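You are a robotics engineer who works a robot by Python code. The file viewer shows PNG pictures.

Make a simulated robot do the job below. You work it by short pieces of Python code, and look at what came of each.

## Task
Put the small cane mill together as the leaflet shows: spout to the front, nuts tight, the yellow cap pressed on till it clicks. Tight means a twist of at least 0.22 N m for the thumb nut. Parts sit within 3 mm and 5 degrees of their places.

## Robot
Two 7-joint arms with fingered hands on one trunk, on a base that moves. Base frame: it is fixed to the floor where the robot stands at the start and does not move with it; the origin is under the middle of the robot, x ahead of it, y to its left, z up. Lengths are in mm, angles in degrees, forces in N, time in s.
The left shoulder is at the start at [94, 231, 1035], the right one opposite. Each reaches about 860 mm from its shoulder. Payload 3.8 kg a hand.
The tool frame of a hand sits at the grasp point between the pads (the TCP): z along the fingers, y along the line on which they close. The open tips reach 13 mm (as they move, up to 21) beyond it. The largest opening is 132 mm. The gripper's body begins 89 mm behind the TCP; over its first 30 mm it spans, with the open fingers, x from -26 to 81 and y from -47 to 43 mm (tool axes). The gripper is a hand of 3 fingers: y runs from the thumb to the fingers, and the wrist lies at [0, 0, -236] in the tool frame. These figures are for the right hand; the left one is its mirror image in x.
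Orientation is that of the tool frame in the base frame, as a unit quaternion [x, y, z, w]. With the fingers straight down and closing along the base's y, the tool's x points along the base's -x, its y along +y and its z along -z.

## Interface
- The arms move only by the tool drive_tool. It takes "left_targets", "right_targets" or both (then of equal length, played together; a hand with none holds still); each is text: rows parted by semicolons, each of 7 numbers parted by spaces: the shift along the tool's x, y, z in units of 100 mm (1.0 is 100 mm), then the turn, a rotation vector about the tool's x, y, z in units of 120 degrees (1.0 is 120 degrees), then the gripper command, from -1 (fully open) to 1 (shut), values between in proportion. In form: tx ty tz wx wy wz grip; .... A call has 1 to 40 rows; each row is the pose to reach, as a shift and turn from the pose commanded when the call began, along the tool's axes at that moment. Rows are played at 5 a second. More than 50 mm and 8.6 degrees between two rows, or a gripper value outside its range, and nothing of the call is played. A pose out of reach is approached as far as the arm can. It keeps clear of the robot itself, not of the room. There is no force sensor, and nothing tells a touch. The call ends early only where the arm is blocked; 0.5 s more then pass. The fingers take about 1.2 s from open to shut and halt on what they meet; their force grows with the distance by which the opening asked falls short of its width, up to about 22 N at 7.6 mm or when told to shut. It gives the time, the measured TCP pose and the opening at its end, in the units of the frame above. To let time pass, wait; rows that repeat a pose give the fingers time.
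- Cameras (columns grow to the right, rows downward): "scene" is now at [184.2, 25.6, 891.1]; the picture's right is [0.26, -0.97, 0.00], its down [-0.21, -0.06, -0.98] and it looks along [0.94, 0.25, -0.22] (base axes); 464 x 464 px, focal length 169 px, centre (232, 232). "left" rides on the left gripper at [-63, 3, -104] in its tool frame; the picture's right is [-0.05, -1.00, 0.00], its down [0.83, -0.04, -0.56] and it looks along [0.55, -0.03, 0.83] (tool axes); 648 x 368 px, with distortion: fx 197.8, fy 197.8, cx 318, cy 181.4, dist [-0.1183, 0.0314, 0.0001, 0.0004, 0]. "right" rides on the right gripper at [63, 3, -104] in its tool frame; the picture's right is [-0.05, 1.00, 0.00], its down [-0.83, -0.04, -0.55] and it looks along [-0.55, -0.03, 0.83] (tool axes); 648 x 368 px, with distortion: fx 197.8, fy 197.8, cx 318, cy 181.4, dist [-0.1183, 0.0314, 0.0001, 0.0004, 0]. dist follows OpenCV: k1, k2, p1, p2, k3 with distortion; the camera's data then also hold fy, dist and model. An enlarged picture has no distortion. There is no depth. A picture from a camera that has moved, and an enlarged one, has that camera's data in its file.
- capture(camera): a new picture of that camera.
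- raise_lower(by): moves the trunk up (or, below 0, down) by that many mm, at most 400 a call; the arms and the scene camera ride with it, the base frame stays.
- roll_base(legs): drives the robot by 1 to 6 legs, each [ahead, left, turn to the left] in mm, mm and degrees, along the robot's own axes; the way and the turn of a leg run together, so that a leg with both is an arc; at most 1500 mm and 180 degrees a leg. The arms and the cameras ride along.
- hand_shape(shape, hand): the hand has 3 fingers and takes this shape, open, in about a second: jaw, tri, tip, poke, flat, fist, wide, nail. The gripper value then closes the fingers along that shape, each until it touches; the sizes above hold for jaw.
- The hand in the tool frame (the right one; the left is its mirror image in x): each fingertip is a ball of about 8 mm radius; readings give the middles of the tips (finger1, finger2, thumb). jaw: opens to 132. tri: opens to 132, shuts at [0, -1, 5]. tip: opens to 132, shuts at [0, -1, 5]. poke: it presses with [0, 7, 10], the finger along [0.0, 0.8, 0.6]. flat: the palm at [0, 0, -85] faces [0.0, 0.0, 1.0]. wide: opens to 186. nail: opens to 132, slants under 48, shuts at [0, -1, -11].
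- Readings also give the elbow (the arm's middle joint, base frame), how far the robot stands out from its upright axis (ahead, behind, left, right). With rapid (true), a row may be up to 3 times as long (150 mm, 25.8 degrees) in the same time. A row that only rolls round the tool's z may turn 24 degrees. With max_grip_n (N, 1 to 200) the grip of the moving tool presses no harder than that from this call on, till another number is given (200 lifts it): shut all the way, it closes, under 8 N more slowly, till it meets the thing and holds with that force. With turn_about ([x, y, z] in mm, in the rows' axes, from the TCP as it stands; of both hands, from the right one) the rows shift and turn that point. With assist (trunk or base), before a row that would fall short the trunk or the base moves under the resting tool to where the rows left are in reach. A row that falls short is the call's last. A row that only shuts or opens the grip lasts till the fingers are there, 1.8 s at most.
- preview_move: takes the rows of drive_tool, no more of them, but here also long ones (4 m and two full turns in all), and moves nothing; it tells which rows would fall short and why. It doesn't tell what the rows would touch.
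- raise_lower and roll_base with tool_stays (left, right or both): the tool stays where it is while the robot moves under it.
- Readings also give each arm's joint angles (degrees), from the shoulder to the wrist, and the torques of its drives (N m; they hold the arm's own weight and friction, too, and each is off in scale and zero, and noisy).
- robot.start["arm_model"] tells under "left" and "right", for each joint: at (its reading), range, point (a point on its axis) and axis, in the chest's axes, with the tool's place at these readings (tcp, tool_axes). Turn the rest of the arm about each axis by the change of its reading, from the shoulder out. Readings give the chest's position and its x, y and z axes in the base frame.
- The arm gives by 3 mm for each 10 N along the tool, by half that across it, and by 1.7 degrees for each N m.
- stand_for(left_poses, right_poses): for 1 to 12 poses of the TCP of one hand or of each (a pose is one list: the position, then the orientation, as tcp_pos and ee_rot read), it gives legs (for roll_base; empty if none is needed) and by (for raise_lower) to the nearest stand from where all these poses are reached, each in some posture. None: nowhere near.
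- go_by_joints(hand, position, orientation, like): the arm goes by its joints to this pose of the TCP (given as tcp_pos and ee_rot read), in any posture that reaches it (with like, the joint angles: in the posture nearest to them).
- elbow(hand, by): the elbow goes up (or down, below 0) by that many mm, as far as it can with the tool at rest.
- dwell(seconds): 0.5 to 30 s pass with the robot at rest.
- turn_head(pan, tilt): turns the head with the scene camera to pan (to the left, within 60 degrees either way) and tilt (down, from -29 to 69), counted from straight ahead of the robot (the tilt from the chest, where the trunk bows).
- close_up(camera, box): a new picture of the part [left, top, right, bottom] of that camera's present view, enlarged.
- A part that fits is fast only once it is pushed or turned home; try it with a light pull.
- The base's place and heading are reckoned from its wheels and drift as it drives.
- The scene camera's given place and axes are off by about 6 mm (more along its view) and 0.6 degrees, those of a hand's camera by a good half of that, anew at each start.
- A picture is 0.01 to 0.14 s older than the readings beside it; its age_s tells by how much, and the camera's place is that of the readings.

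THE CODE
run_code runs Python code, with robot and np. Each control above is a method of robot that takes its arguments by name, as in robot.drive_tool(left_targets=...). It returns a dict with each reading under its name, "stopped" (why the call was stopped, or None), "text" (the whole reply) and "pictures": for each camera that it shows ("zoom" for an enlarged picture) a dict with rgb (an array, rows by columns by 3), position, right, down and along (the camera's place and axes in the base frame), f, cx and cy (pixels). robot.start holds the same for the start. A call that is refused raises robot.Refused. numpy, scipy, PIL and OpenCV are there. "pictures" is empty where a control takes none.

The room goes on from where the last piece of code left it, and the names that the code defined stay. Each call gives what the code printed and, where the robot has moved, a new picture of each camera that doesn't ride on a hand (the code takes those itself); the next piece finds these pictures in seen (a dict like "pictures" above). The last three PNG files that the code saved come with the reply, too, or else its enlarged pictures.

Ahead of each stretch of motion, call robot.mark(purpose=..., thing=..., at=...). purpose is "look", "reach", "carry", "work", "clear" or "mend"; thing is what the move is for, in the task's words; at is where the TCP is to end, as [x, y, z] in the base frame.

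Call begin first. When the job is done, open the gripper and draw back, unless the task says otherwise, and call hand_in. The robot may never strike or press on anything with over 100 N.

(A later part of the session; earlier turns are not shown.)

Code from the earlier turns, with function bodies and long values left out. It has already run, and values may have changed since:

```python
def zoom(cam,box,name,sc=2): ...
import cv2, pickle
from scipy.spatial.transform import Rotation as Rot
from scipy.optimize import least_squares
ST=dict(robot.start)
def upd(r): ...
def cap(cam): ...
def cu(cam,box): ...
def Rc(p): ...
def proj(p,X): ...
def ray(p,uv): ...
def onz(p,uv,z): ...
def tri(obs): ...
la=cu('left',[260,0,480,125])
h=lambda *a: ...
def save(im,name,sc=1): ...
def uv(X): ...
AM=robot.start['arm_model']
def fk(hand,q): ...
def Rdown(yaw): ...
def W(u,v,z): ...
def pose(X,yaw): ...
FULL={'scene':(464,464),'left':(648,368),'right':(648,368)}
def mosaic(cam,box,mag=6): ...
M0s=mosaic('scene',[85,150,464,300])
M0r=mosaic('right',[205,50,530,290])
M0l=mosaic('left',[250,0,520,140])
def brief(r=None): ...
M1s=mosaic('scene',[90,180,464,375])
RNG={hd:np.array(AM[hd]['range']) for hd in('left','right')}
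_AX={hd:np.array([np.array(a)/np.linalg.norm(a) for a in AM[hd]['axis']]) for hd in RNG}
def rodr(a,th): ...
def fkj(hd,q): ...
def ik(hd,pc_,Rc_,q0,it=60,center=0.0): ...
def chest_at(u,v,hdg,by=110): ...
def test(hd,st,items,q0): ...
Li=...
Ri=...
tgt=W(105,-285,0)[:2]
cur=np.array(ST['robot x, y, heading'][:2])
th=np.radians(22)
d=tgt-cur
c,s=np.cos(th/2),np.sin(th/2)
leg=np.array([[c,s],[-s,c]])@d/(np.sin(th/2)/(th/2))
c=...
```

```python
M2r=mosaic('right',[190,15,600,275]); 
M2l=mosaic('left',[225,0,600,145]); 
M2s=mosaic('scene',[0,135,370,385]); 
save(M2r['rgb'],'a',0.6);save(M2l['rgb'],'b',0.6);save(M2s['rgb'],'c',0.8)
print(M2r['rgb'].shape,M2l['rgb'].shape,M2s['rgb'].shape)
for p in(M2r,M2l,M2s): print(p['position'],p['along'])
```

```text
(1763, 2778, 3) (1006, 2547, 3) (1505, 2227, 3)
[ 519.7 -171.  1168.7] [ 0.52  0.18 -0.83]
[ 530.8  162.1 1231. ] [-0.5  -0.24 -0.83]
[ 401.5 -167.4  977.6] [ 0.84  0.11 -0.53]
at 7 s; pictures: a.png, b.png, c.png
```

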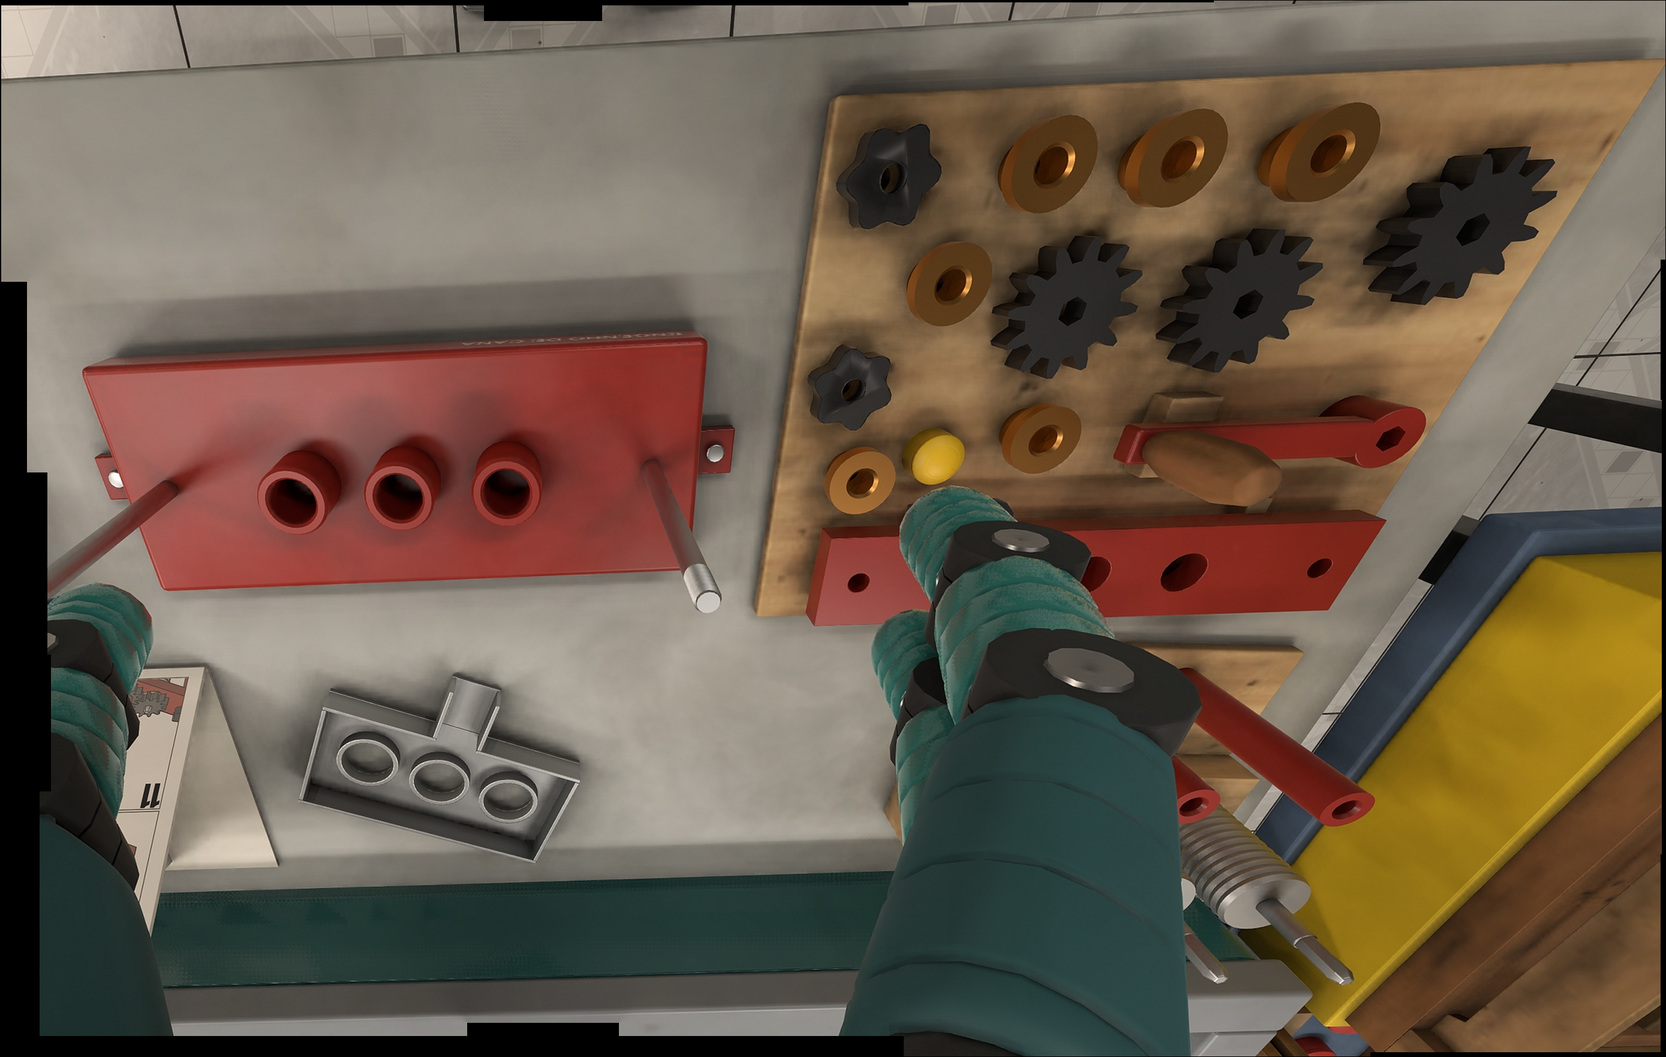

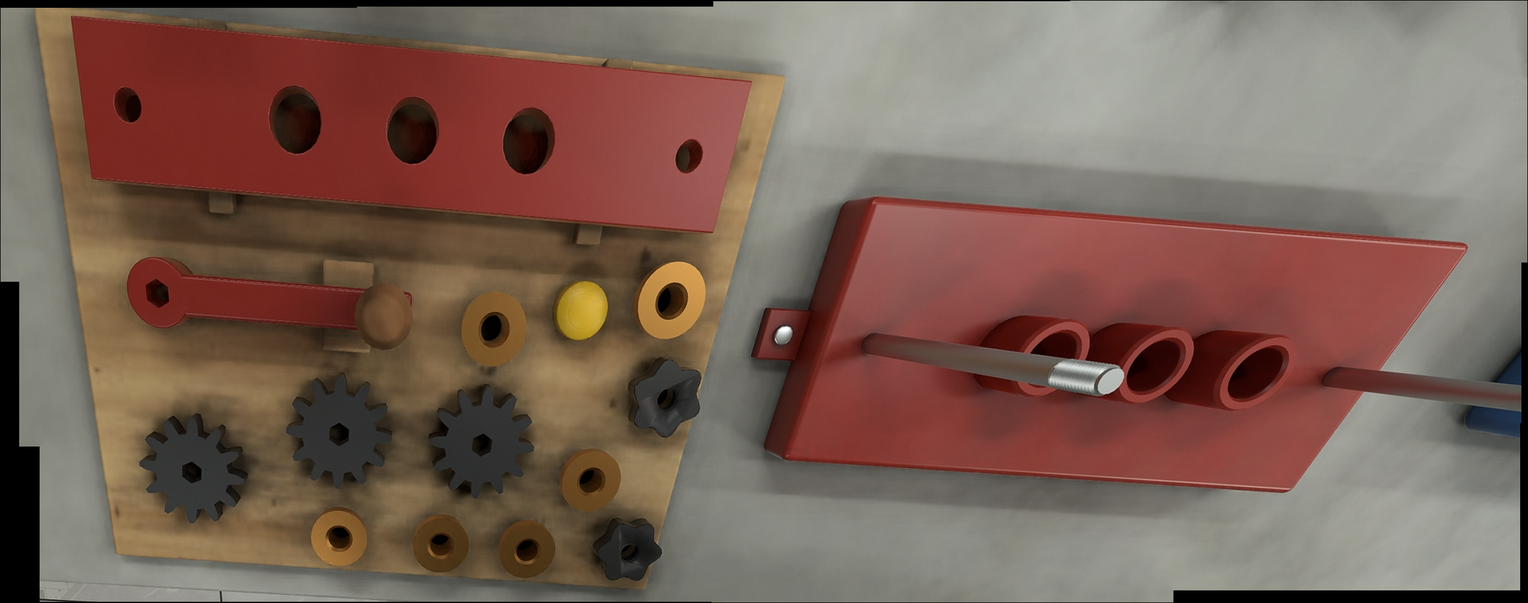

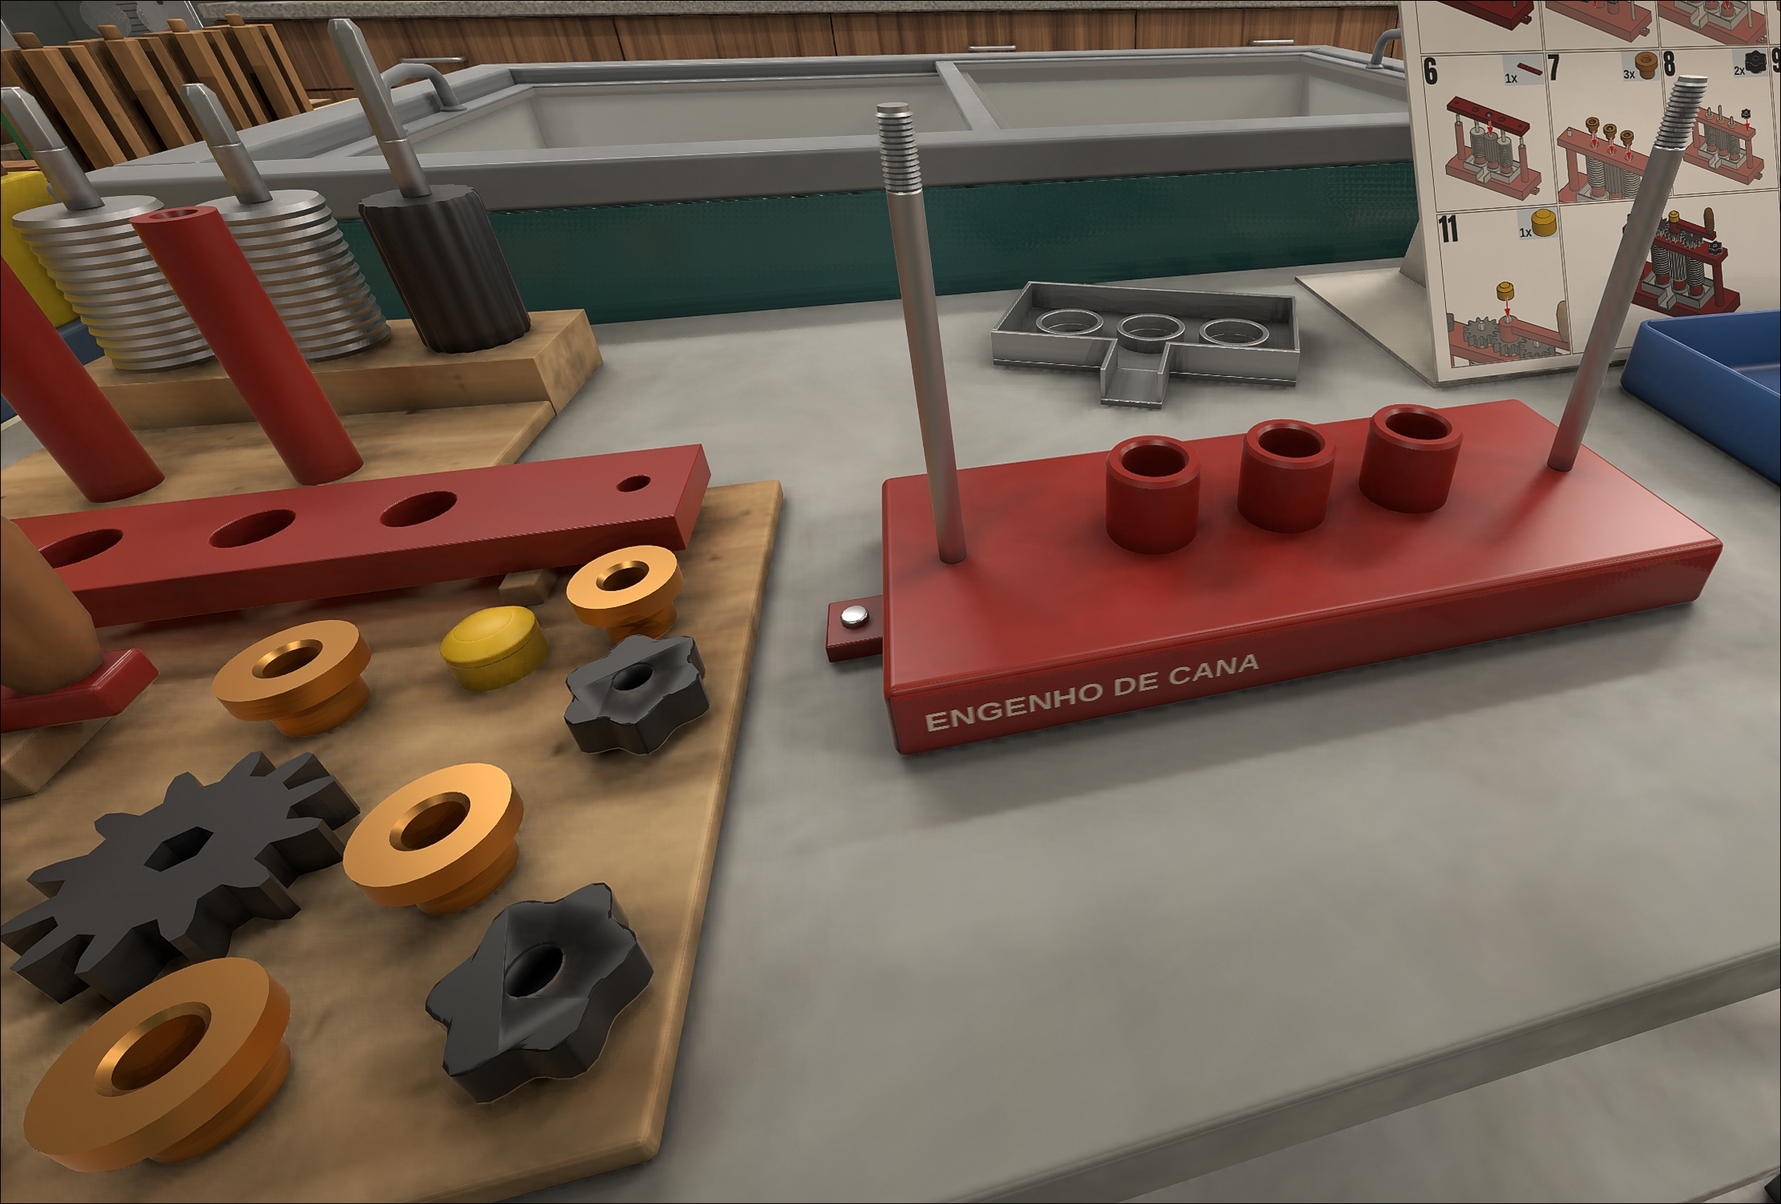

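```python
CAL={c:np.zeros(6) for c in FULL}
def cor(p,cal=None,nz=None,wd=None):
    """picture with corrected camera; cal in camera axes (mm, deg); nz in base axes"""
    q=dict(p); R=Rc(p); U_,_,Vt=np.linalg.svd(R); R=U_@Vt
    c=CAL[p['cam']] if cal is None else cal
    pos=np.array(p['position'],float)+c[:3]@R; R=Rot.from_rotvec(c[3:],degrees=True).as_matrix()@R
    if nz is None: nz=p.get('nz')
    if nz is not None:
        pos=pos+nz[:3]; R=R@Rot.from_rotvec(nz[3:],degrees=True).as_matrix().T
    if wd is None and p.get('old'): wd=WD
    if wd is not None and p.get('old'):
        Rz=Rot.from_euler('z',wd[2],degrees=True).as_matrix(); pos=Rz@pos+[wd[0],wd[1],0]; R=R@Rz.T
    q['position']=pos; q['right'],q['down'],q['along']=R
    return q
WD=np.zeros(3)
PIC=dict(M0s=M0s,M0r=M0r,M0l=M0l,M1s=M1s,M2r=M2r,M2l=M2l,M2s=M2s)
for k in('M0s','M0r','M0l','M1s'): PIC[k]['old']=True
CL={}
CL['M0s']=(.8,dict(bA=(568,489),bB=(758,483),bC=(912,477),bD=(946,443),bE=(749,404),bF=(916,391),g1=(322,494),g2=(573,463),g3=(778,458),crank=(372,402),hL=(402,371),hR=(868,364),h1=(543,369),h3=(736,366),s1=(1278,336),s2=(1371,335),s3=(1465,333),tL=(1176,85),tR=(1648,96),r1=(443,151),r2=(542,151),r3=(638,116)))
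CL['M0r']=(.6,dict(bA=(886,252),bB=(760,304),bC=(660,346),bD=(629,435),bE=(773,493),bF=(638,566),g1=(1070,231),g3=(743,407),crank=(1096,391),hL=(1100,490),hR=(677,627),h3=(789,591),s1=(371,671),s2=(301,694),s3=(236,717),tL=(478,801),sp1=(1187,717),r1=(1272,861),n1=(545,393),n2=(596,514)))
CL['M1s']=(.8,dict(bA=(538,704),bB=(717,692),bC=(866,680),bD=(902,597),bE=(714,511),bF=(876,484),g1=(301,683),g2=(543,617),g3=(739,604),crank=(351,521),hL=(378,450),h1=(516,445),h3=(703,436),hR=(829,431),s1=(1229,428),s2=(1319,423),s3=(1408,419),tL=(1127,206),tR=(1586,199),sp1=(431,249),sp2=(558,248),r1=(419,177),r2=(516,177),r3=(611,143),n1=(1034,675),n2=(936,539)))
CL['M2r']=(.6,dict(bA=(1332,151),bB=(1181,158),bC=(1053,163),bD=(952,284),bE=(1045,438),bF=(861,481),g1=(1473,229),g2=(1248,304),g3=(1073,311),crank=(1391,440),hL=(1319,568),h1=(1184,572),hR=(858,582),s1=(506,490),s2=(399,495),s3=(293,499),tL=(708,601),sp1=(1347,807),sp2=(1193,804),r1=(1348,979),r2=(1222,978),n1=(892,177),n2=(853,389)))
CL['M2l']=(.6,dict(bA=(338,537),bB=(441,544),bC=(527,549),bD=(592,480),bE=(494,327),bF=(672,299),g1=(191,472),g2=(339,434),g3=(481,445),crank=(157,292),hL=(127,104),h1=(295,120),h2=(412,130),h3=(528,140),hR=(689,156),s2=(1156,364),s3=(1254,371),tL=(1110,379),n1=(630,550),n2=(667,397)))
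CL['M2s']=(.8,dict(bC=(153,1044),bD=(430,821),bE=(288,657),bF=(623,575),g3=(179,848),h2=(252,527),h3=(418,509),hR=(633,483),s1=(1153,456),s2=(1288,439),s3=(1415,423),tL=(893,106),tR=(1692,78),sp2=(175,213),r3=(340,22),r2=(193,87),n1=(534,969),n2=(631,676)))
OBS=[(k,n,np.array(v)/s,2.0) for k,(s,d) in CL.items() for n,v in d.items()]
for n,v in dict(bA=(596,541),bB=(759,485),bC=(906,431),bD=(997,256),bE=(775,63),g1=(354,537),g2=(555,374),g3=(789,286),crank=(253,266),n1=(1093,357),n2=(1110,39)).items():
    OBS.append(('M0l',n,proj(M0l,la['position']+ray(la,h(*v))*300),2.0))
SAMEZ=[['bA','bB','bC','bD','bE','bF'],['g1','g2','g3'],['hL','h1','h2','h3','hR'],['s1','s2','s3'],['tL','tR'],['sp1','sp2'],['r1','r2'],['n1','n2']]
PT={}
def bundle(verbose=True):
    global WD
    names=sorted({o[1] for o in OBS}); pk=sorted({o[0] for o in OBS})
    for n in names:
        if n not in PT: PT[n]=tri([(cor(PIC[k]),uv_) for k,m,uv_,s in OBS if m==n])[0]
    by={k:([names.index(o[1]) for o in OBS if o[0]==k],np.array([o[2] for o in OBS if o[0]==k]),np.array([o[3] for o in OBS if o[0]==k])) for k in pk}
    cams=list(FULL)
    x0=np.r_[np.concatenate([CAL[c] for c in cams]),WD,np.concatenate([PIC[k].get('nz',np.zeros(6)) for k in pk]),np.concatenate([PT[n] for n in names])]
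    pri=np.r_[[3.5,3.5,6,.35,.35,.35],[2,2,3,.2,.2,.2],[2,2,3,.2,.2,.2],[8,8,.8],np.tile([.6,.6,.6,.08,.08,.08],len(pk))]
    def res(x,sep=False):
        P=x[len(pri):].reshape(-1,3); out=[]
        for i,k in enumerate(pk):
            p=PIC[k]; ci=cams.index(p['cam']); q=cor(p,x[6*ci:6*ci+6],x[21+6*i:27+6*i],x[18:21])
            idx,o,s=by[k]; out.append(((proj(q,P[idx])-o)/s[:,None]).ravel())
        if sep: return out
        for g in SAMEZ:
            z=np.array([P[names.index(n),2] for n in g if n in names]); out.append((z-z.mean())/.05)
        return np.concatenate(out+[x[:len(pri)]/pri])
    s=least_squares(res,x0,loss='soft_l1',f_scale=2.0); x=s.x
    sd=np.sqrt(np.diag(np.linalg.inv(s.jac.T@s.jac)))
    for i,c in enumerate(cams): CAL[c]=x[6*i:6*i+6]
    WD=x[18:21]
    for i,k in enumerate(pk): PIC[k]['nz']=x[21+6*i:27+6*i]
    for i,n in enumerate(names): PT[n]=x[len(pri)+3*i:len(pri)+3*i+3]
    if verbose:
        for i,c in enumerate(cams): print(c,CAL[c],'+-',sd[6*i:6*i+6])
        print('WD',WD)
        for k,r_ in zip(pk,res(x,True)):
            e=np.linalg.norm(r_.reshape(-1,2),axis=1); print(k,'rms',round(np.sqrt((e**2).mean()),2),'worst',names[by[k][0][e.argmax()]],round(e.max(),1),'nz',PIC[k]['nz'])
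    return names,sd[len(pri):].reshape(-1,3)
names,sd=bundle()
for n,s_ in zip(names,sd): print(n,PT[n],uv(PT[n]),s_)
```

```text
scene [ -5.09  -3.5  -15.48   0.04   0.35   0.33] +- [1.54 1.99 1.5  0.12 0.14 0.09]
left [ 1.92 -2.7   2.76 -0.06 -0.01 -0.11] +- [1.8  1.74 2.18 0.15 0.13 0.14]
right [ 2.85  2.98 -1.88 -0.1  -0.05  0.17] +- [1.6  1.69 1.78 0.12 0.12 0.13]
WD [ 4.08 -0.43  0.02]
M0l rms 0.79 worst bC 1.4 nz [ 0.28  0.13  0.13  0.01 -0.02  0.02]
M0r rms 0.81 worst s2 1.7 nz [ 0.21 -0.38 -0.02 -0.08  0.   -0.01]
M0s rms 0.76 worst tL 1.3 nz [-0.12  0.2   0.02 -0.04 -0.02  0.  ]
M1s rms 0.67 worst tL 1.3 nz [-0.34  0.03  0.21 -0.05  0.    0.  ]
M2l rms 0.71 worst g3 1.3 nz [-0.03 -0.33 -0.34 -0.03  0.   -0.03]
M2r rms 0.84 worst crank 1.4 nz [-0.27  0.55  0.2   0.05  0.04  0.03]
M2s rms 0.7 worst s1 1.2 nz [ 0.28 -0.19 -0.22  0.08  0.   -0.01]
bA [395.5  132.26 812.95] [415.74 -32.79 812.95] [1.55 2.07 2.35]
bB [417.45  76.2  812.95] [414.04 -92.97 812.95] [1.49 1.87 2.35]
bC [436.61  28.34 812.95] [ 412.98 -144.51  812.95] [1.45 1.73 2.35]
bD [486.49  16.62 812.94] [ 454.31 -174.78  812.94] [1.46 1.7  2.35]
bE [528.14 103.38 812.95] [ 526.54 -111.2   812.95] [1.57 1.96 2.35]
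bF [576.91  29.73 812.95] [ 542.66 -198.05  812.95] [1.64 1.76 2.35]
crank [470.83 260.44 816.54] [535.16  55.77 816.54] [1.65 2.59 2.4 ]
g1 [391.73 222.53 804.34] [447.54  51.78 804.34] [1.63 2.43 2.38]
g2 [446.92 154.55 804.34] [471.77 -32.36 804.34] [1.55 2.15 2.38]
g3 [476.01  80.17 804.34] [ 469.5  -112.19  804.34] [1.49 1.88 2.38]
h1 [560.09 222.36 816.77] [602.45 -14.16 816.77] [1.75 2.44 2.39]
h2 [579.09 174.33 816.77] [601.17 -65.79 816.77] [1.75 2.25 2.39]
h3 [598.15 126.07 816.77] [ 599.86 -117.67  816.77] [1.76 2.06 2.39]
hL [533.69 290.14 816.77] [604.63  58.55 816.77] [1.77 2.74 2.39]
hR [624.66  57.98 816.78] [ 597.65 -190.71  816.78] [1.79 1.85 2.39]
n1 [461.36 -29.78 808.12] [ 413.04 -207.68  808.12] [1.44 1.63 2.39]
n2 [539.81   2.25 808.14] [ 497.78 -208.85  808.14] [1.55 1.7  2.39]
r1 [704.86 367.5  940.86] [792.42  62.87 940.86] [2.48 3.28 2.17]
r2 [726.72 300.88 940.86] [786.51  -6.98 940.86] [2.47 2.98 2.17]
r3 [748.37 234.69 965.38] [780.58 -76.38 965.38] [2.94 2.93 2.15]
s1 [ 633.06 -142.48  840.19] [ 527.06 -378.51  840.19] [1.83 1.65 2.33]
s2 [ 652.67 -190.38  840.19] [ 526.4  -430.27  840.19] [1.86 1.73 2.33]
s3 [ 671.25 -238.09  840.19] [ 524.86 -481.44  840.19] [1.94 1.86 2.34]
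sp1 [623.87 308.63 906.96] [694.86  40.33 906.96] [2.08 2.93 2.2 ]
sp2 [649.03 233.02 906.96] [688.49 -39.1  906.96] [2.08 2.65 2.2 ]
tL [606.79 -75.24 956.73] [ 529.16 -306.35  956.73] [1.66 1.57 1.99]
tR [ 697.14 -305.9   956.73] [ 522.2  -553.97  956.73] [3.65 2.76 1.99]
at 7 s; pictures: none, as the robot has not moved
```

```python
def lab(p):
    if '_f' not in p: p['_f']=cv2.GaussianBlur(np.sqrt(p['rgb'].astype(np.float32)+4)*16,(0,0),0.9)
    return p['_f']
def edges(p,img,X,T,rng,sig=None):
    """edge search across the projected curve X (tangents T)"""
    a=proj(p,X); b=proj(p,X+T*0.01); t=b-a; t/=np.linalg.norm(t,axis=1,keepdims=True); n=np.stack([t[:,1],-t[:,0]],1)
    s=np.arange(-rng-1,rng+1.01,.5); prof=0
    for o in(-1.5,0,1.5):
        g=a[:,None,:]+n[:,None,:]*s[None,:,None]+t[:,None,:]*o-.5
        prof=prof+cv2.remap(img,g[...,0].astype(np.float32),g[...,1].astype(np.float32),cv2.INTER_LINEAR,borderMode=cv2.BORDER_REPLICATE)/3
    G=np.linalg.norm(prof[:,2:]-prof[:,:-2],axis=2); s=s[1:-1]
    Gw=G*np.exp(-.5*(s/(sig or rng))**2)
    i=np.clip(Gw.argmax(1),1,len(s)-2); k=np.arange(len(a))
    y0,y1,y2=G[k,i-1],G[k,i],G[k,i+1]; den=y0-2*y1+y2
    off=np.where(den<-1e-6,.5*(y0-y2)/np.where(den<-1e-6,den,-1),0).clip(-1,1)
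    d=s[i]+off*.5
    ok=(y1>=y0)&(y1>=y2)&(y1>1.5)&(a[:,0]>3)&(a[:,1]>3)&(a[:,0]<img.shape[1]-3)&(a[:,1]<img.shape[0]-3)
    return a+n*d[:,None],n,ok,y1
def circ(c,r,n=72,arc=(0,360),axes=None):
    t=np.radians(np.linspace(arc[0],arc[1],n,endpoint=(arc[1]-arc[0])<360)); e1,e2=(np.array([1.,0,0]),np.array([0,1.,0])) if axes is None else axes
    return np.asarray(c)+r*(np.cos(t)[:,None]*e1+np.sin(t)[:,None]*e2), -np.sin(t)[:,None]*e1+np.cos(t)[:,None]*e2
def fit(views,model,x0,rngs=(8,4,2.5),prior=None):
    """views: list of (corrected cam, image[, mask fn]); model(x,i)->(X,T)"""
    x=np.array(x0,float); xs=x.copy()
    for rg in rngs:
        E=[]
        for i,vw in enumerate(views):
            X,T=model(x,i); o,n,ok,g=edges(vw[0],vw[1],X,T,rg)
            if len(vw)>2: ok&=vw[2](o)
            E.append((o,n,ok,g))
        def res(x):
            out=[(((proj(vw[0],model(x,i)[0])-E[i][0])*E[i][1]).sum(1))[E[i][2]] for i,vw in enumerate(views)]
            if prior is not None: out.append((x-xs)/np.array(prior))
            return np.concatenate(out)
        s=least_squares(res,x,loss='cauchy',f_scale=max(.6,rg/5)); x=s.x
    r_=res(x); ntot=sum(len(e[2]) for e in E)
    return x,dict(inl=round(float((np.abs(r_)<1).sum()/ntot),2),med=round(float(np.median(np.abs(r_))),2),E=E)
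def fitc(p,c,r,fixr=False,arc=(0,360),rngs=(8,4,2.5),q=None):
    q=cor(p) if q is None else q
    if fixr: x,i=fit([(q,lab(p))],lambda x,i:circ([x[0],x[1],c[2]],r,arc=arc),c[:2],rngs); return np.array([x[0],x[1],c[2]]),r,i
    x,i=fit([(q,lab(p))],lambda x,i:circ([x[0],x[1],c[2]],x[2],arc=arc),[c[0],c[1],r],rngs); return np.array([x[0],x[1],c[2]]),x[2],i
def view(p,ctr,half,curves=(),name='a',size=900,q=None,pts=(),gam=1.0,ret=False):
    """crop about a 3-d point, half in mm, with overlays"""
    q=cor(p) if q is None else q; ctr=np.asarray(ctr,float)
    c=proj(q,ctr); hp=half*q['f']/((ctr-q['position'])@q['along']); s=size/(2*hp); o=c-hp
    M=np.array([[s,0,s*(.5-o[0])-.5],[0,s,s*(.5-o[1])-.5]])
    im=cv2.warpAffine(p['rgb'],M,(size,size),flags=cv2.INTER_CUBIC)
    if gam!=1: im=(255*(im/255.)**gam).astype(np.uint8)
    cols=[(0,255,0),(0,255,255),(255,0,255),(255,255,0),(80,160,255),(255,255,255)]
    for j,X in enumerate(curves):
        X=X[0] if isinstance(X,tuple) else X
        for u_ in (proj(q,X)-o)*s-.5:
            if np.all(np.abs(u_)<1e4): cv2.circle(im,(int(round(u_[0]*8)),int(round(u_[1]*8))),9,cols[j%6],-1,cv2.LINE_AA,3)
    for u_ in pts:
        u_=(np.asarray(u_)-o)*s-.5; cv2.circle(im,(int(u_[0]*8),int(u_[1]*8)),9,(255,0,0),-1,cv2.LINE_AA,3)
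    VW[name]=(q,o,s)
    if ret: return im
    save(im,name)
VW={}
def vray(name,u_,v_): q,o,s=VW[name]; return q,np.array([u_,v_])/s+o
def vz(name,u_,v_,z): q,w=vray(name,u_,v_); return onz(q,w,z)
for n in('bA','bB','bC','bD','bE','bF'):
    out=[]
    for k in PIC:
        if any(o[0]==k and o[1]==n for o in OBS):
            c,r_,i=fitc(PIC[k],PT[n],18); out.append(f"{k} d{(c-PT[n])[:2]} r{r_:.2f} {i['inl']}")
    print(n,' | '.join(out))
view(M2s,PT['bD'],35,[circ(PT['bD'],18)],'a'); view(M0s,PT['bA'],30,[circ(PT['bA'],18)],'b'); view(M2s,PT['s2'],75,[circ(PT['s2'],18),circ(PT['s1'],18)],'c')
```

```text
bA M0s d[-0.51 -0.48] r16.49 0.9 | M0r d[0.98 0.7 ] r16.46 0.92 | M0l d[-0.43 -0.23] r16.46 0.93 | M1s d[ 0.23 -0.17] r16.51 0.86 | M2r d[0.26 0.97] r16.43 0.93 | M2l d[-1.18 -0.36] r16.49 0.96
bB M0s d[-0.72 -0.34] r16.48 0.93 | M0r d[1.   0.68] r16.44 0.94 | M0l d[-0.56 -0.25] r16.44 0.86 | M1s d[ 0.14 -0.17] r16.49 0.89 | M2r d[ 0.13 -0.42] r17.52 0.28 | M2l d[-0.28  0.06] r17.42 0.51
bC M0s d[-0.97 -0.4 ] r16.45 0.93 | M0r d[1.03 0.44] r16.47 0.96 | M0l d[-0.64 -0.51] r16.46 0.96 | M1s d[-0.09 -0.38] r16.44 0.94 | M2r d[0.36 0.67] r16.44 0.9 | M2l d[-0.6   0.03] r17.54 0.43 | M2s d[0.15 0.05] r17.30 0.26
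bD M0s d[-0.33 -0.31] r16.48 0.93 | M0r d[1.37 0.56] r16.48 0.99 | M0l d[-0.41 -0.4 ] r16.42 0.96 | M1s d[ 0.3  -0.31] r16.46 0.85 | M2r d[ 0.49 -0.89] r18.14 0.38 | M2l d[-0.67  0.11] r17.43 0.33 | M2s d[-0.14 -0.45] r16.45 0.9
bE M0s d[ 0.62 -0.15] r16.58 0.93 | M0r d[1.19 0.93] r16.47 0.83 | M0l d[-0.37 -0.17] r16.43 0.74 | M1s d[ 0.68 -0.11] r16.49 0.93 | M2r d[0.47 1.25] r16.46 0.93 | M2l d[-0.84 -0.72] r16.48 0.78 | M2s d[-0.09  0.03] r16.47 0.93
bF M0s d[ 0.8  -0.07] r16.50 0.94 | M0r d[1.5  0.95] r16.51 0.96 | M1s d[ 0.76 -0.05] r16.52 0.9 | M2r d[0.76 1.28] r16.45 0.99 | M2l d[-0.91 -0.8 ] r16.48 0.99 | M2s d[0.13 0.26] r16.55 0.86
at 7 s; pictures: a.png, b.png, c.png
```

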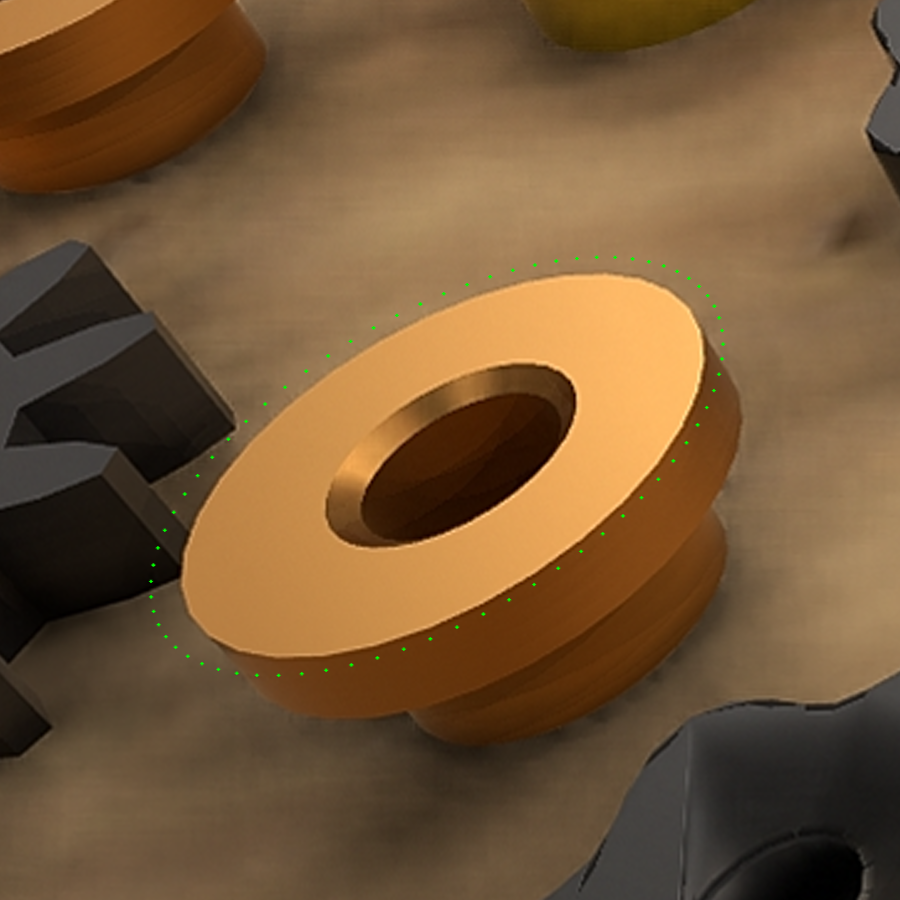

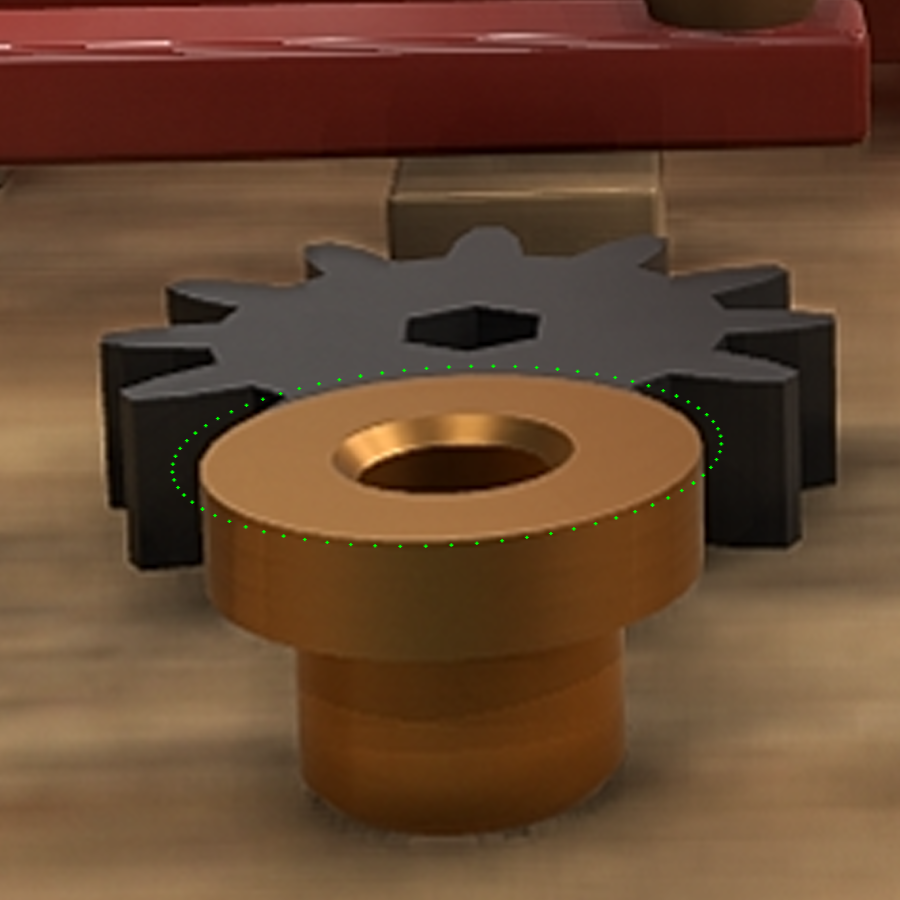

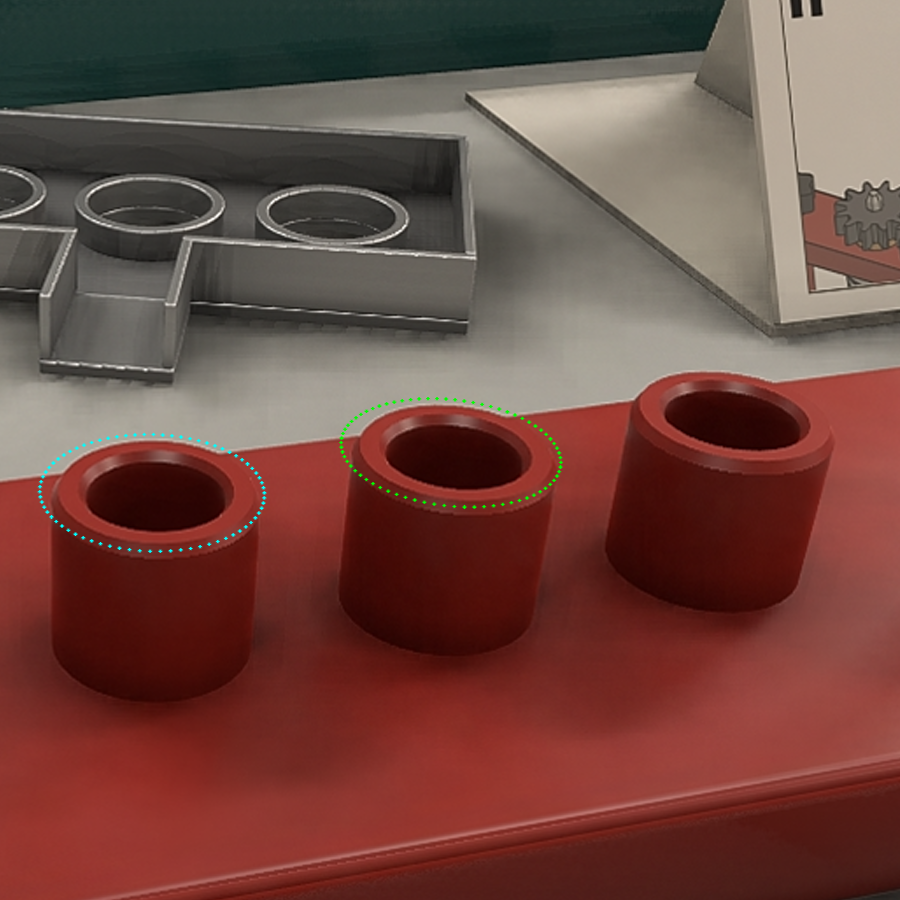

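```python
def setobs(k,n,c,s=0.5):
    global OBS
    OBS=[o for o in OBS if not(o[0]==k and o[1]==n)]+[(k,n,proj(cor(PIC[k]),c),s)]
def refine(n,r,rngs=(6,3,2),mini=.6,keys=None,quiet=False):
    out=[]
    for k in (keys or PIC):
        if keys or any(o[0]==k and o[1]==n for o in OBS):
            c,r_,i=fitc(PIC[k],PT[n],r,rngs=rngs); good=i['inl']>=mini and abs(r_-r)<.6
            out.append(f"{k} {(c-PT[n])[:2]} r{r_:.2f} {i['inl']}{'' if good else ' X'}")
            if good: setobs(k,n,c)
    if not quiet: print(n,' | '.join(out))
for n in('bA','bB','bC','bD','bE','bF'): refine(n,16.47,quiet=True)
for n in('h1','h2','h3'): refine(n,11.5)
for n in('hL','hR'): refine(n,5.5)
for n in('s1','s2','s3'): refine(n,13,rngs=(4,2))
for n in('sp1','sp2'): refine(n,11,rngs=(4,2))
names,sd=bundle()
def side(p,c,half,name,zc=None,size=900,gam=1.0,ret=False):
    """picture resampled on the upright plane through axis c that faces the camera, with a mm grid"""
    q=cor(p); c=np.array(c,float); d=c-q['position']; d[2]=0; d/=np.linalg.norm(d); e=np.array([d[1],-d[0],0])
    if zc is not None: c[2]=zc
    g=(np.arange(size)+.5)/size*2*half-half
    X=c+g[None,:,None]*e-g[:,None,None]*np.array([0,0,1.]); w=proj(q,X)-.5
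    im=cv2.remap(p['rgb'],w[...,0].astype(np.float32),w[...,1].astype(np.float32),cv2.INTER_CUBIC)
    if gam!=1: im=(255*(im/255.)**gam).astype(np.uint8)
    st=5 if half<=45 else 10
    for a in np.arange(-(half//st)*st,half,st):
        x=int((a+half)/2/half*size); cv2.line(im,(x,size-12),(x,size),(0,255,0),1); cv2.putText(im,f'{a:.0f}',(x-10,size-16),0,.4,(0,255,0),1,cv2.LINE_AA)
    for z in np.arange(np.ceil((c[2]-half)/st)*st,c[2]+half,st):
        y=int((c[2]+half-z)/2/half*size); cv2.line(im,(0,y),(12,y),(0,255,0),1); cv2.line(im,(size//2-4,y),(size//2+4,y),(0,255,0),1); cv2.putText(im,f'{z:.0f}',(14,y+4),0,.4,(0,255,0),1,cv2.LINE_AA)
    if ret: return im
    save(im,name)
side(M0s,PT['r3'],100,'a',880); side(M0s,PT['tL'],90,'b',880); side(M0s,PT['bA'],30,'c',802)
```

```text
h1 M0s [-2.28 -1.26] r10.99 0.88 | M1s [-0.13 -0.27] r11.23 0.93 | M2r [0.71 1.06] r11.35 0.93 | M2l [-0.09 -0.26] r11.38 0.68
h2 M2l [-0.16 -0.52] r11.39 0.78 | M2s [-0.35 -0.97] r11.39 0.81
h3 M0s [-2.64 -0.92] r10.88 0.93 X | M0r [0.97 0.6 ] r11.51 0.9 | M1s [-0.37 -0.44] r11.17 0.89 | M2l [-0.34 -0.6 ] r11.43 0.82 | M2s [-0.42 -0.9 ] r11.42 0.82
hL M0s [-2.18 -1.59] r5.48 0.92 | M0r [0.52 0.36] r5.73 0.85 | M1s [-0.32 -0.33] r5.57 0.99 | M2r [0.26 0.93] r5.67 0.88 | M2l [-0.18 -0.39] r5.73 0.9
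hR M0s [-2.83 -0.16] r5.35 0.96 | M0r [1.23 0.92] r5.71 0.96 | M1s [-0.38 -0.02] r5.39 0.96 | M2r [1.07 1.01] r5.77 0.86 | M2l [-0.46 -0.28] r5.87 0.78 | M2s [-0.36 -0.52] r5.67 0.9
s1 M0s [0.31 1.07] r13.96 0.69 X | M0r [-0.6  -0.93] r12.88 0.46 X | M1s [ 0.7  -0.85] r12.42 0.93 | M2r [-0.64 -0.64] r13.30 0.32 X | M2s [ 0.18 -0.63] r12.47 0.83
s2 M0s [-0.2   0.79] r13.82 0.71 X | M0r [-0.89 -0.67] r12.82 0.39 X | M1s [ 0.42 -1.23] r12.36 0.93 X | M2r [1.57 0.34] r12.50 0.75 | M2l [0.48 0.43] r13.09 0.36 X | M2s [-0.02 -0.83] r12.47 0.86
s3 M0s [-0.51  0.32] r13.29 0.64 | M0r [ 0.01 -0.39] r12.71 0.46 X | M1s [ 1.18 -1.66] r12.34 0.9 X | M2r [-0.24 -0.01] r13.15 0.38 X | M2l [-0.58  0.35] r12.80 0.32 X | M2s [ 0.8  -1.23] r12.46 0.88
sp1 M0r [1.81 1.97] r11.84 0.49 X | M1s [0.63 0.82] r11.78 0.79 X | M2r [-0.53 -0.16] r10.09 0.24 X
sp2 M1s [-0.17  0.54] r11.76 0.81 X | M2r [0.18 1.67] r10.83 0.29 X | M2s [-0.37 -0.11] r11.87 0.83 X
scene [ -5.11  -4.86 -14.61   0.26   0.3    0.34] +- [1.42 1.93 1.4  0.07 0.13 0.07]
left [ 1.03 -2.47  3.48 -0.35 -0.16 -0.14] +- [1.63 1.63 2.18 0.13 0.11 0.13]
right [ 2.26  3.4  -1.86 -0.19  0.04  0.13] +- [1.47 1.68 1.72 0.08 0.1  0.12]
WD [ 3.74 -0.13  0.01]
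M0l rms 0.8 worst n1 1.8 nz [ 0.27  0.04 -0.01  0.03 -0.03  0.01]
M0r rms 1.33 worst s2 3.5 nz [ 0.27 -0.29  0.06 -0.08 -0.    0.  ]
M0s rms 0.66 worst s1 1.2 nz [-0.4   0.25  0.15 -0.05 -0.01 -0.02]
M1s rms 0.67 worst sp2 1.6 nz [-0.13 -0.01  0.05 -0.04 -0.02  0.03]
M2l rms 1.26 worst n1 2.5 nz [-0.11 -0.18 -0.19 -0.05 -0.04 -0.01]
M2r rms 1.23 worst s3 3.0 nz [-0.27  0.39  0.13  0.04  0.05  0.01]
M2s rms 0.83 worst n2 1.7 nz [ 0.37 -0.2  -0.18  0.08  0.02 -0.02]
at 7 s; pictures: a.png, b.png, c.png
```

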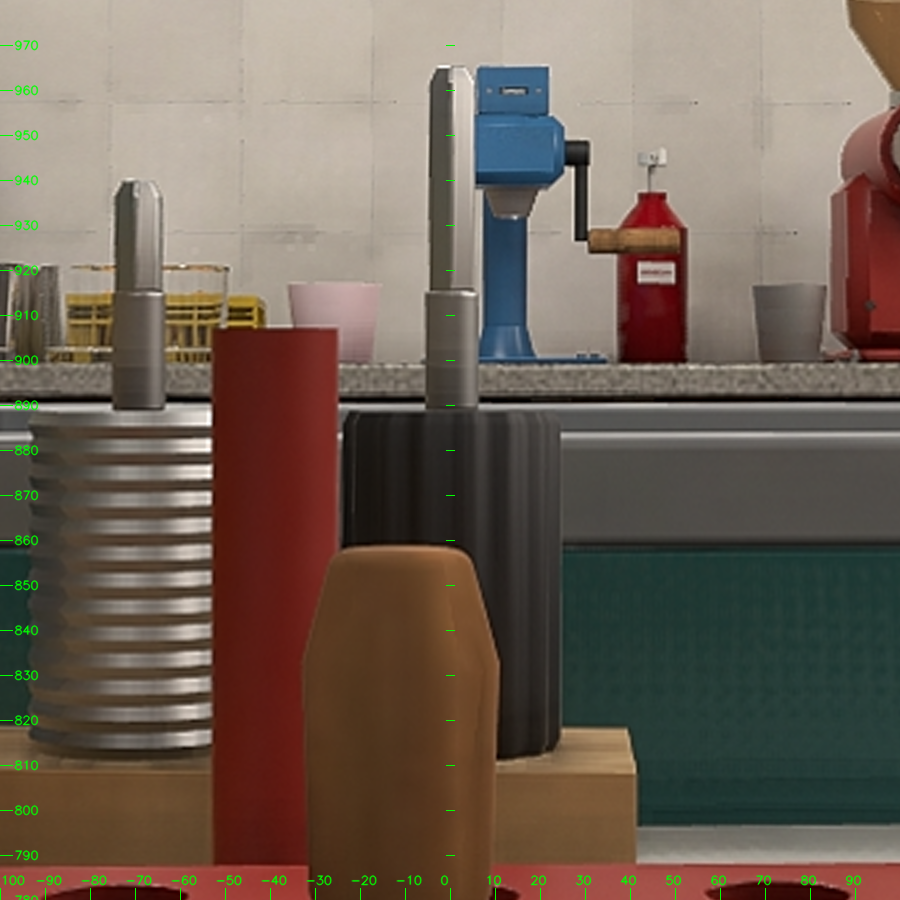

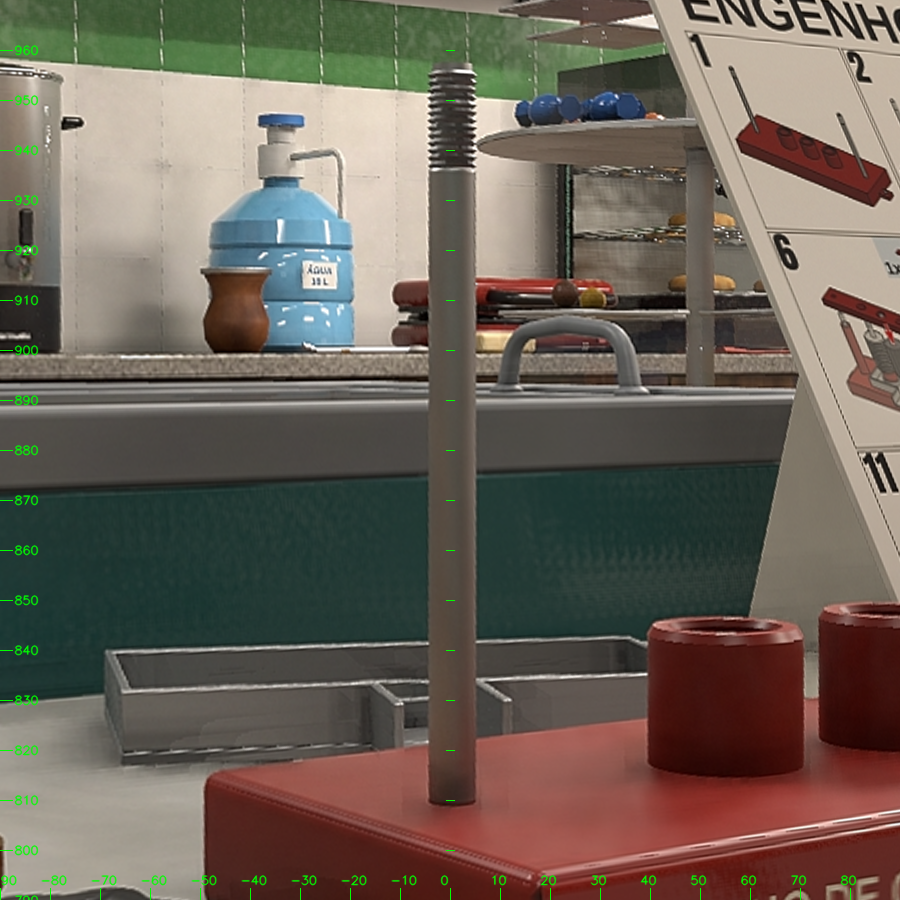

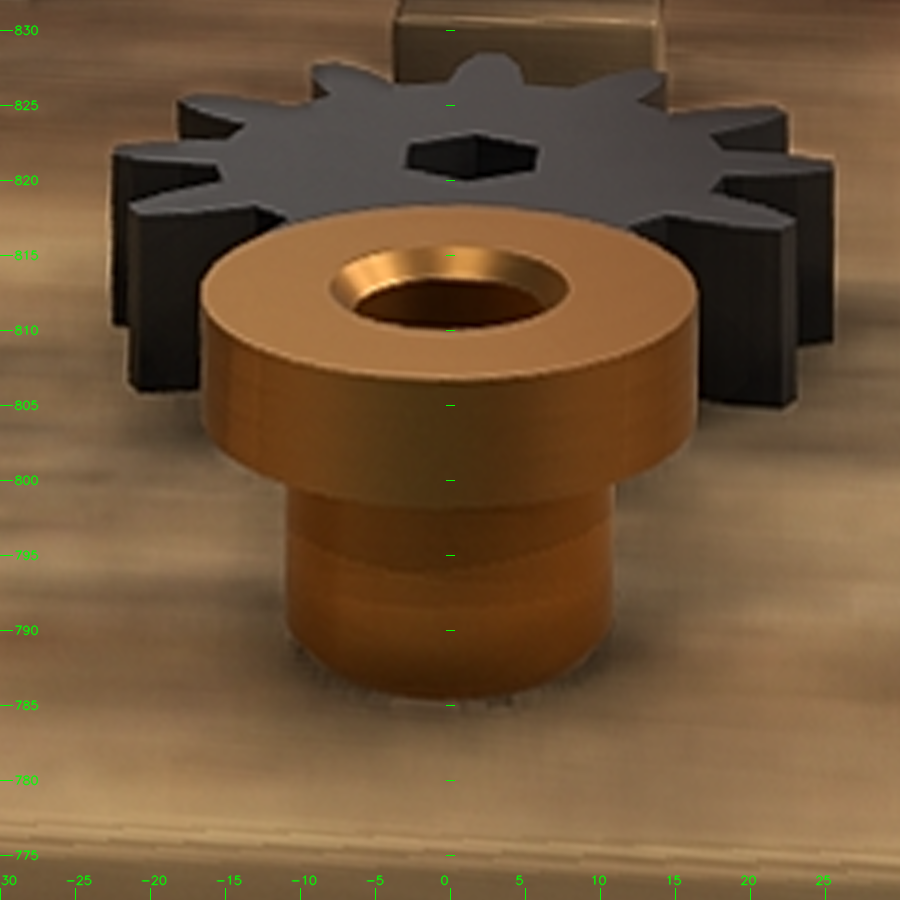

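```python
OBS=[(k,n,u_,(3.0 if n in('s1','s2','s3') else s)) for k,n,u_,s in OBS]
pan0=onz(cor(M2r),np.array([440,778])/.6,793); print(pan0,uv(pan0))
view(M2r,pan0,110,[],'a'); view(M2s,pan0,110,[],'b'); view(M0r,pan0,110,[],'c')
```

```text
[ 862.36 -120.33  793.  ] [ 746.79 -447.71  793.  ]
at 7 s; pictures: a.png, b.png, c.png
```

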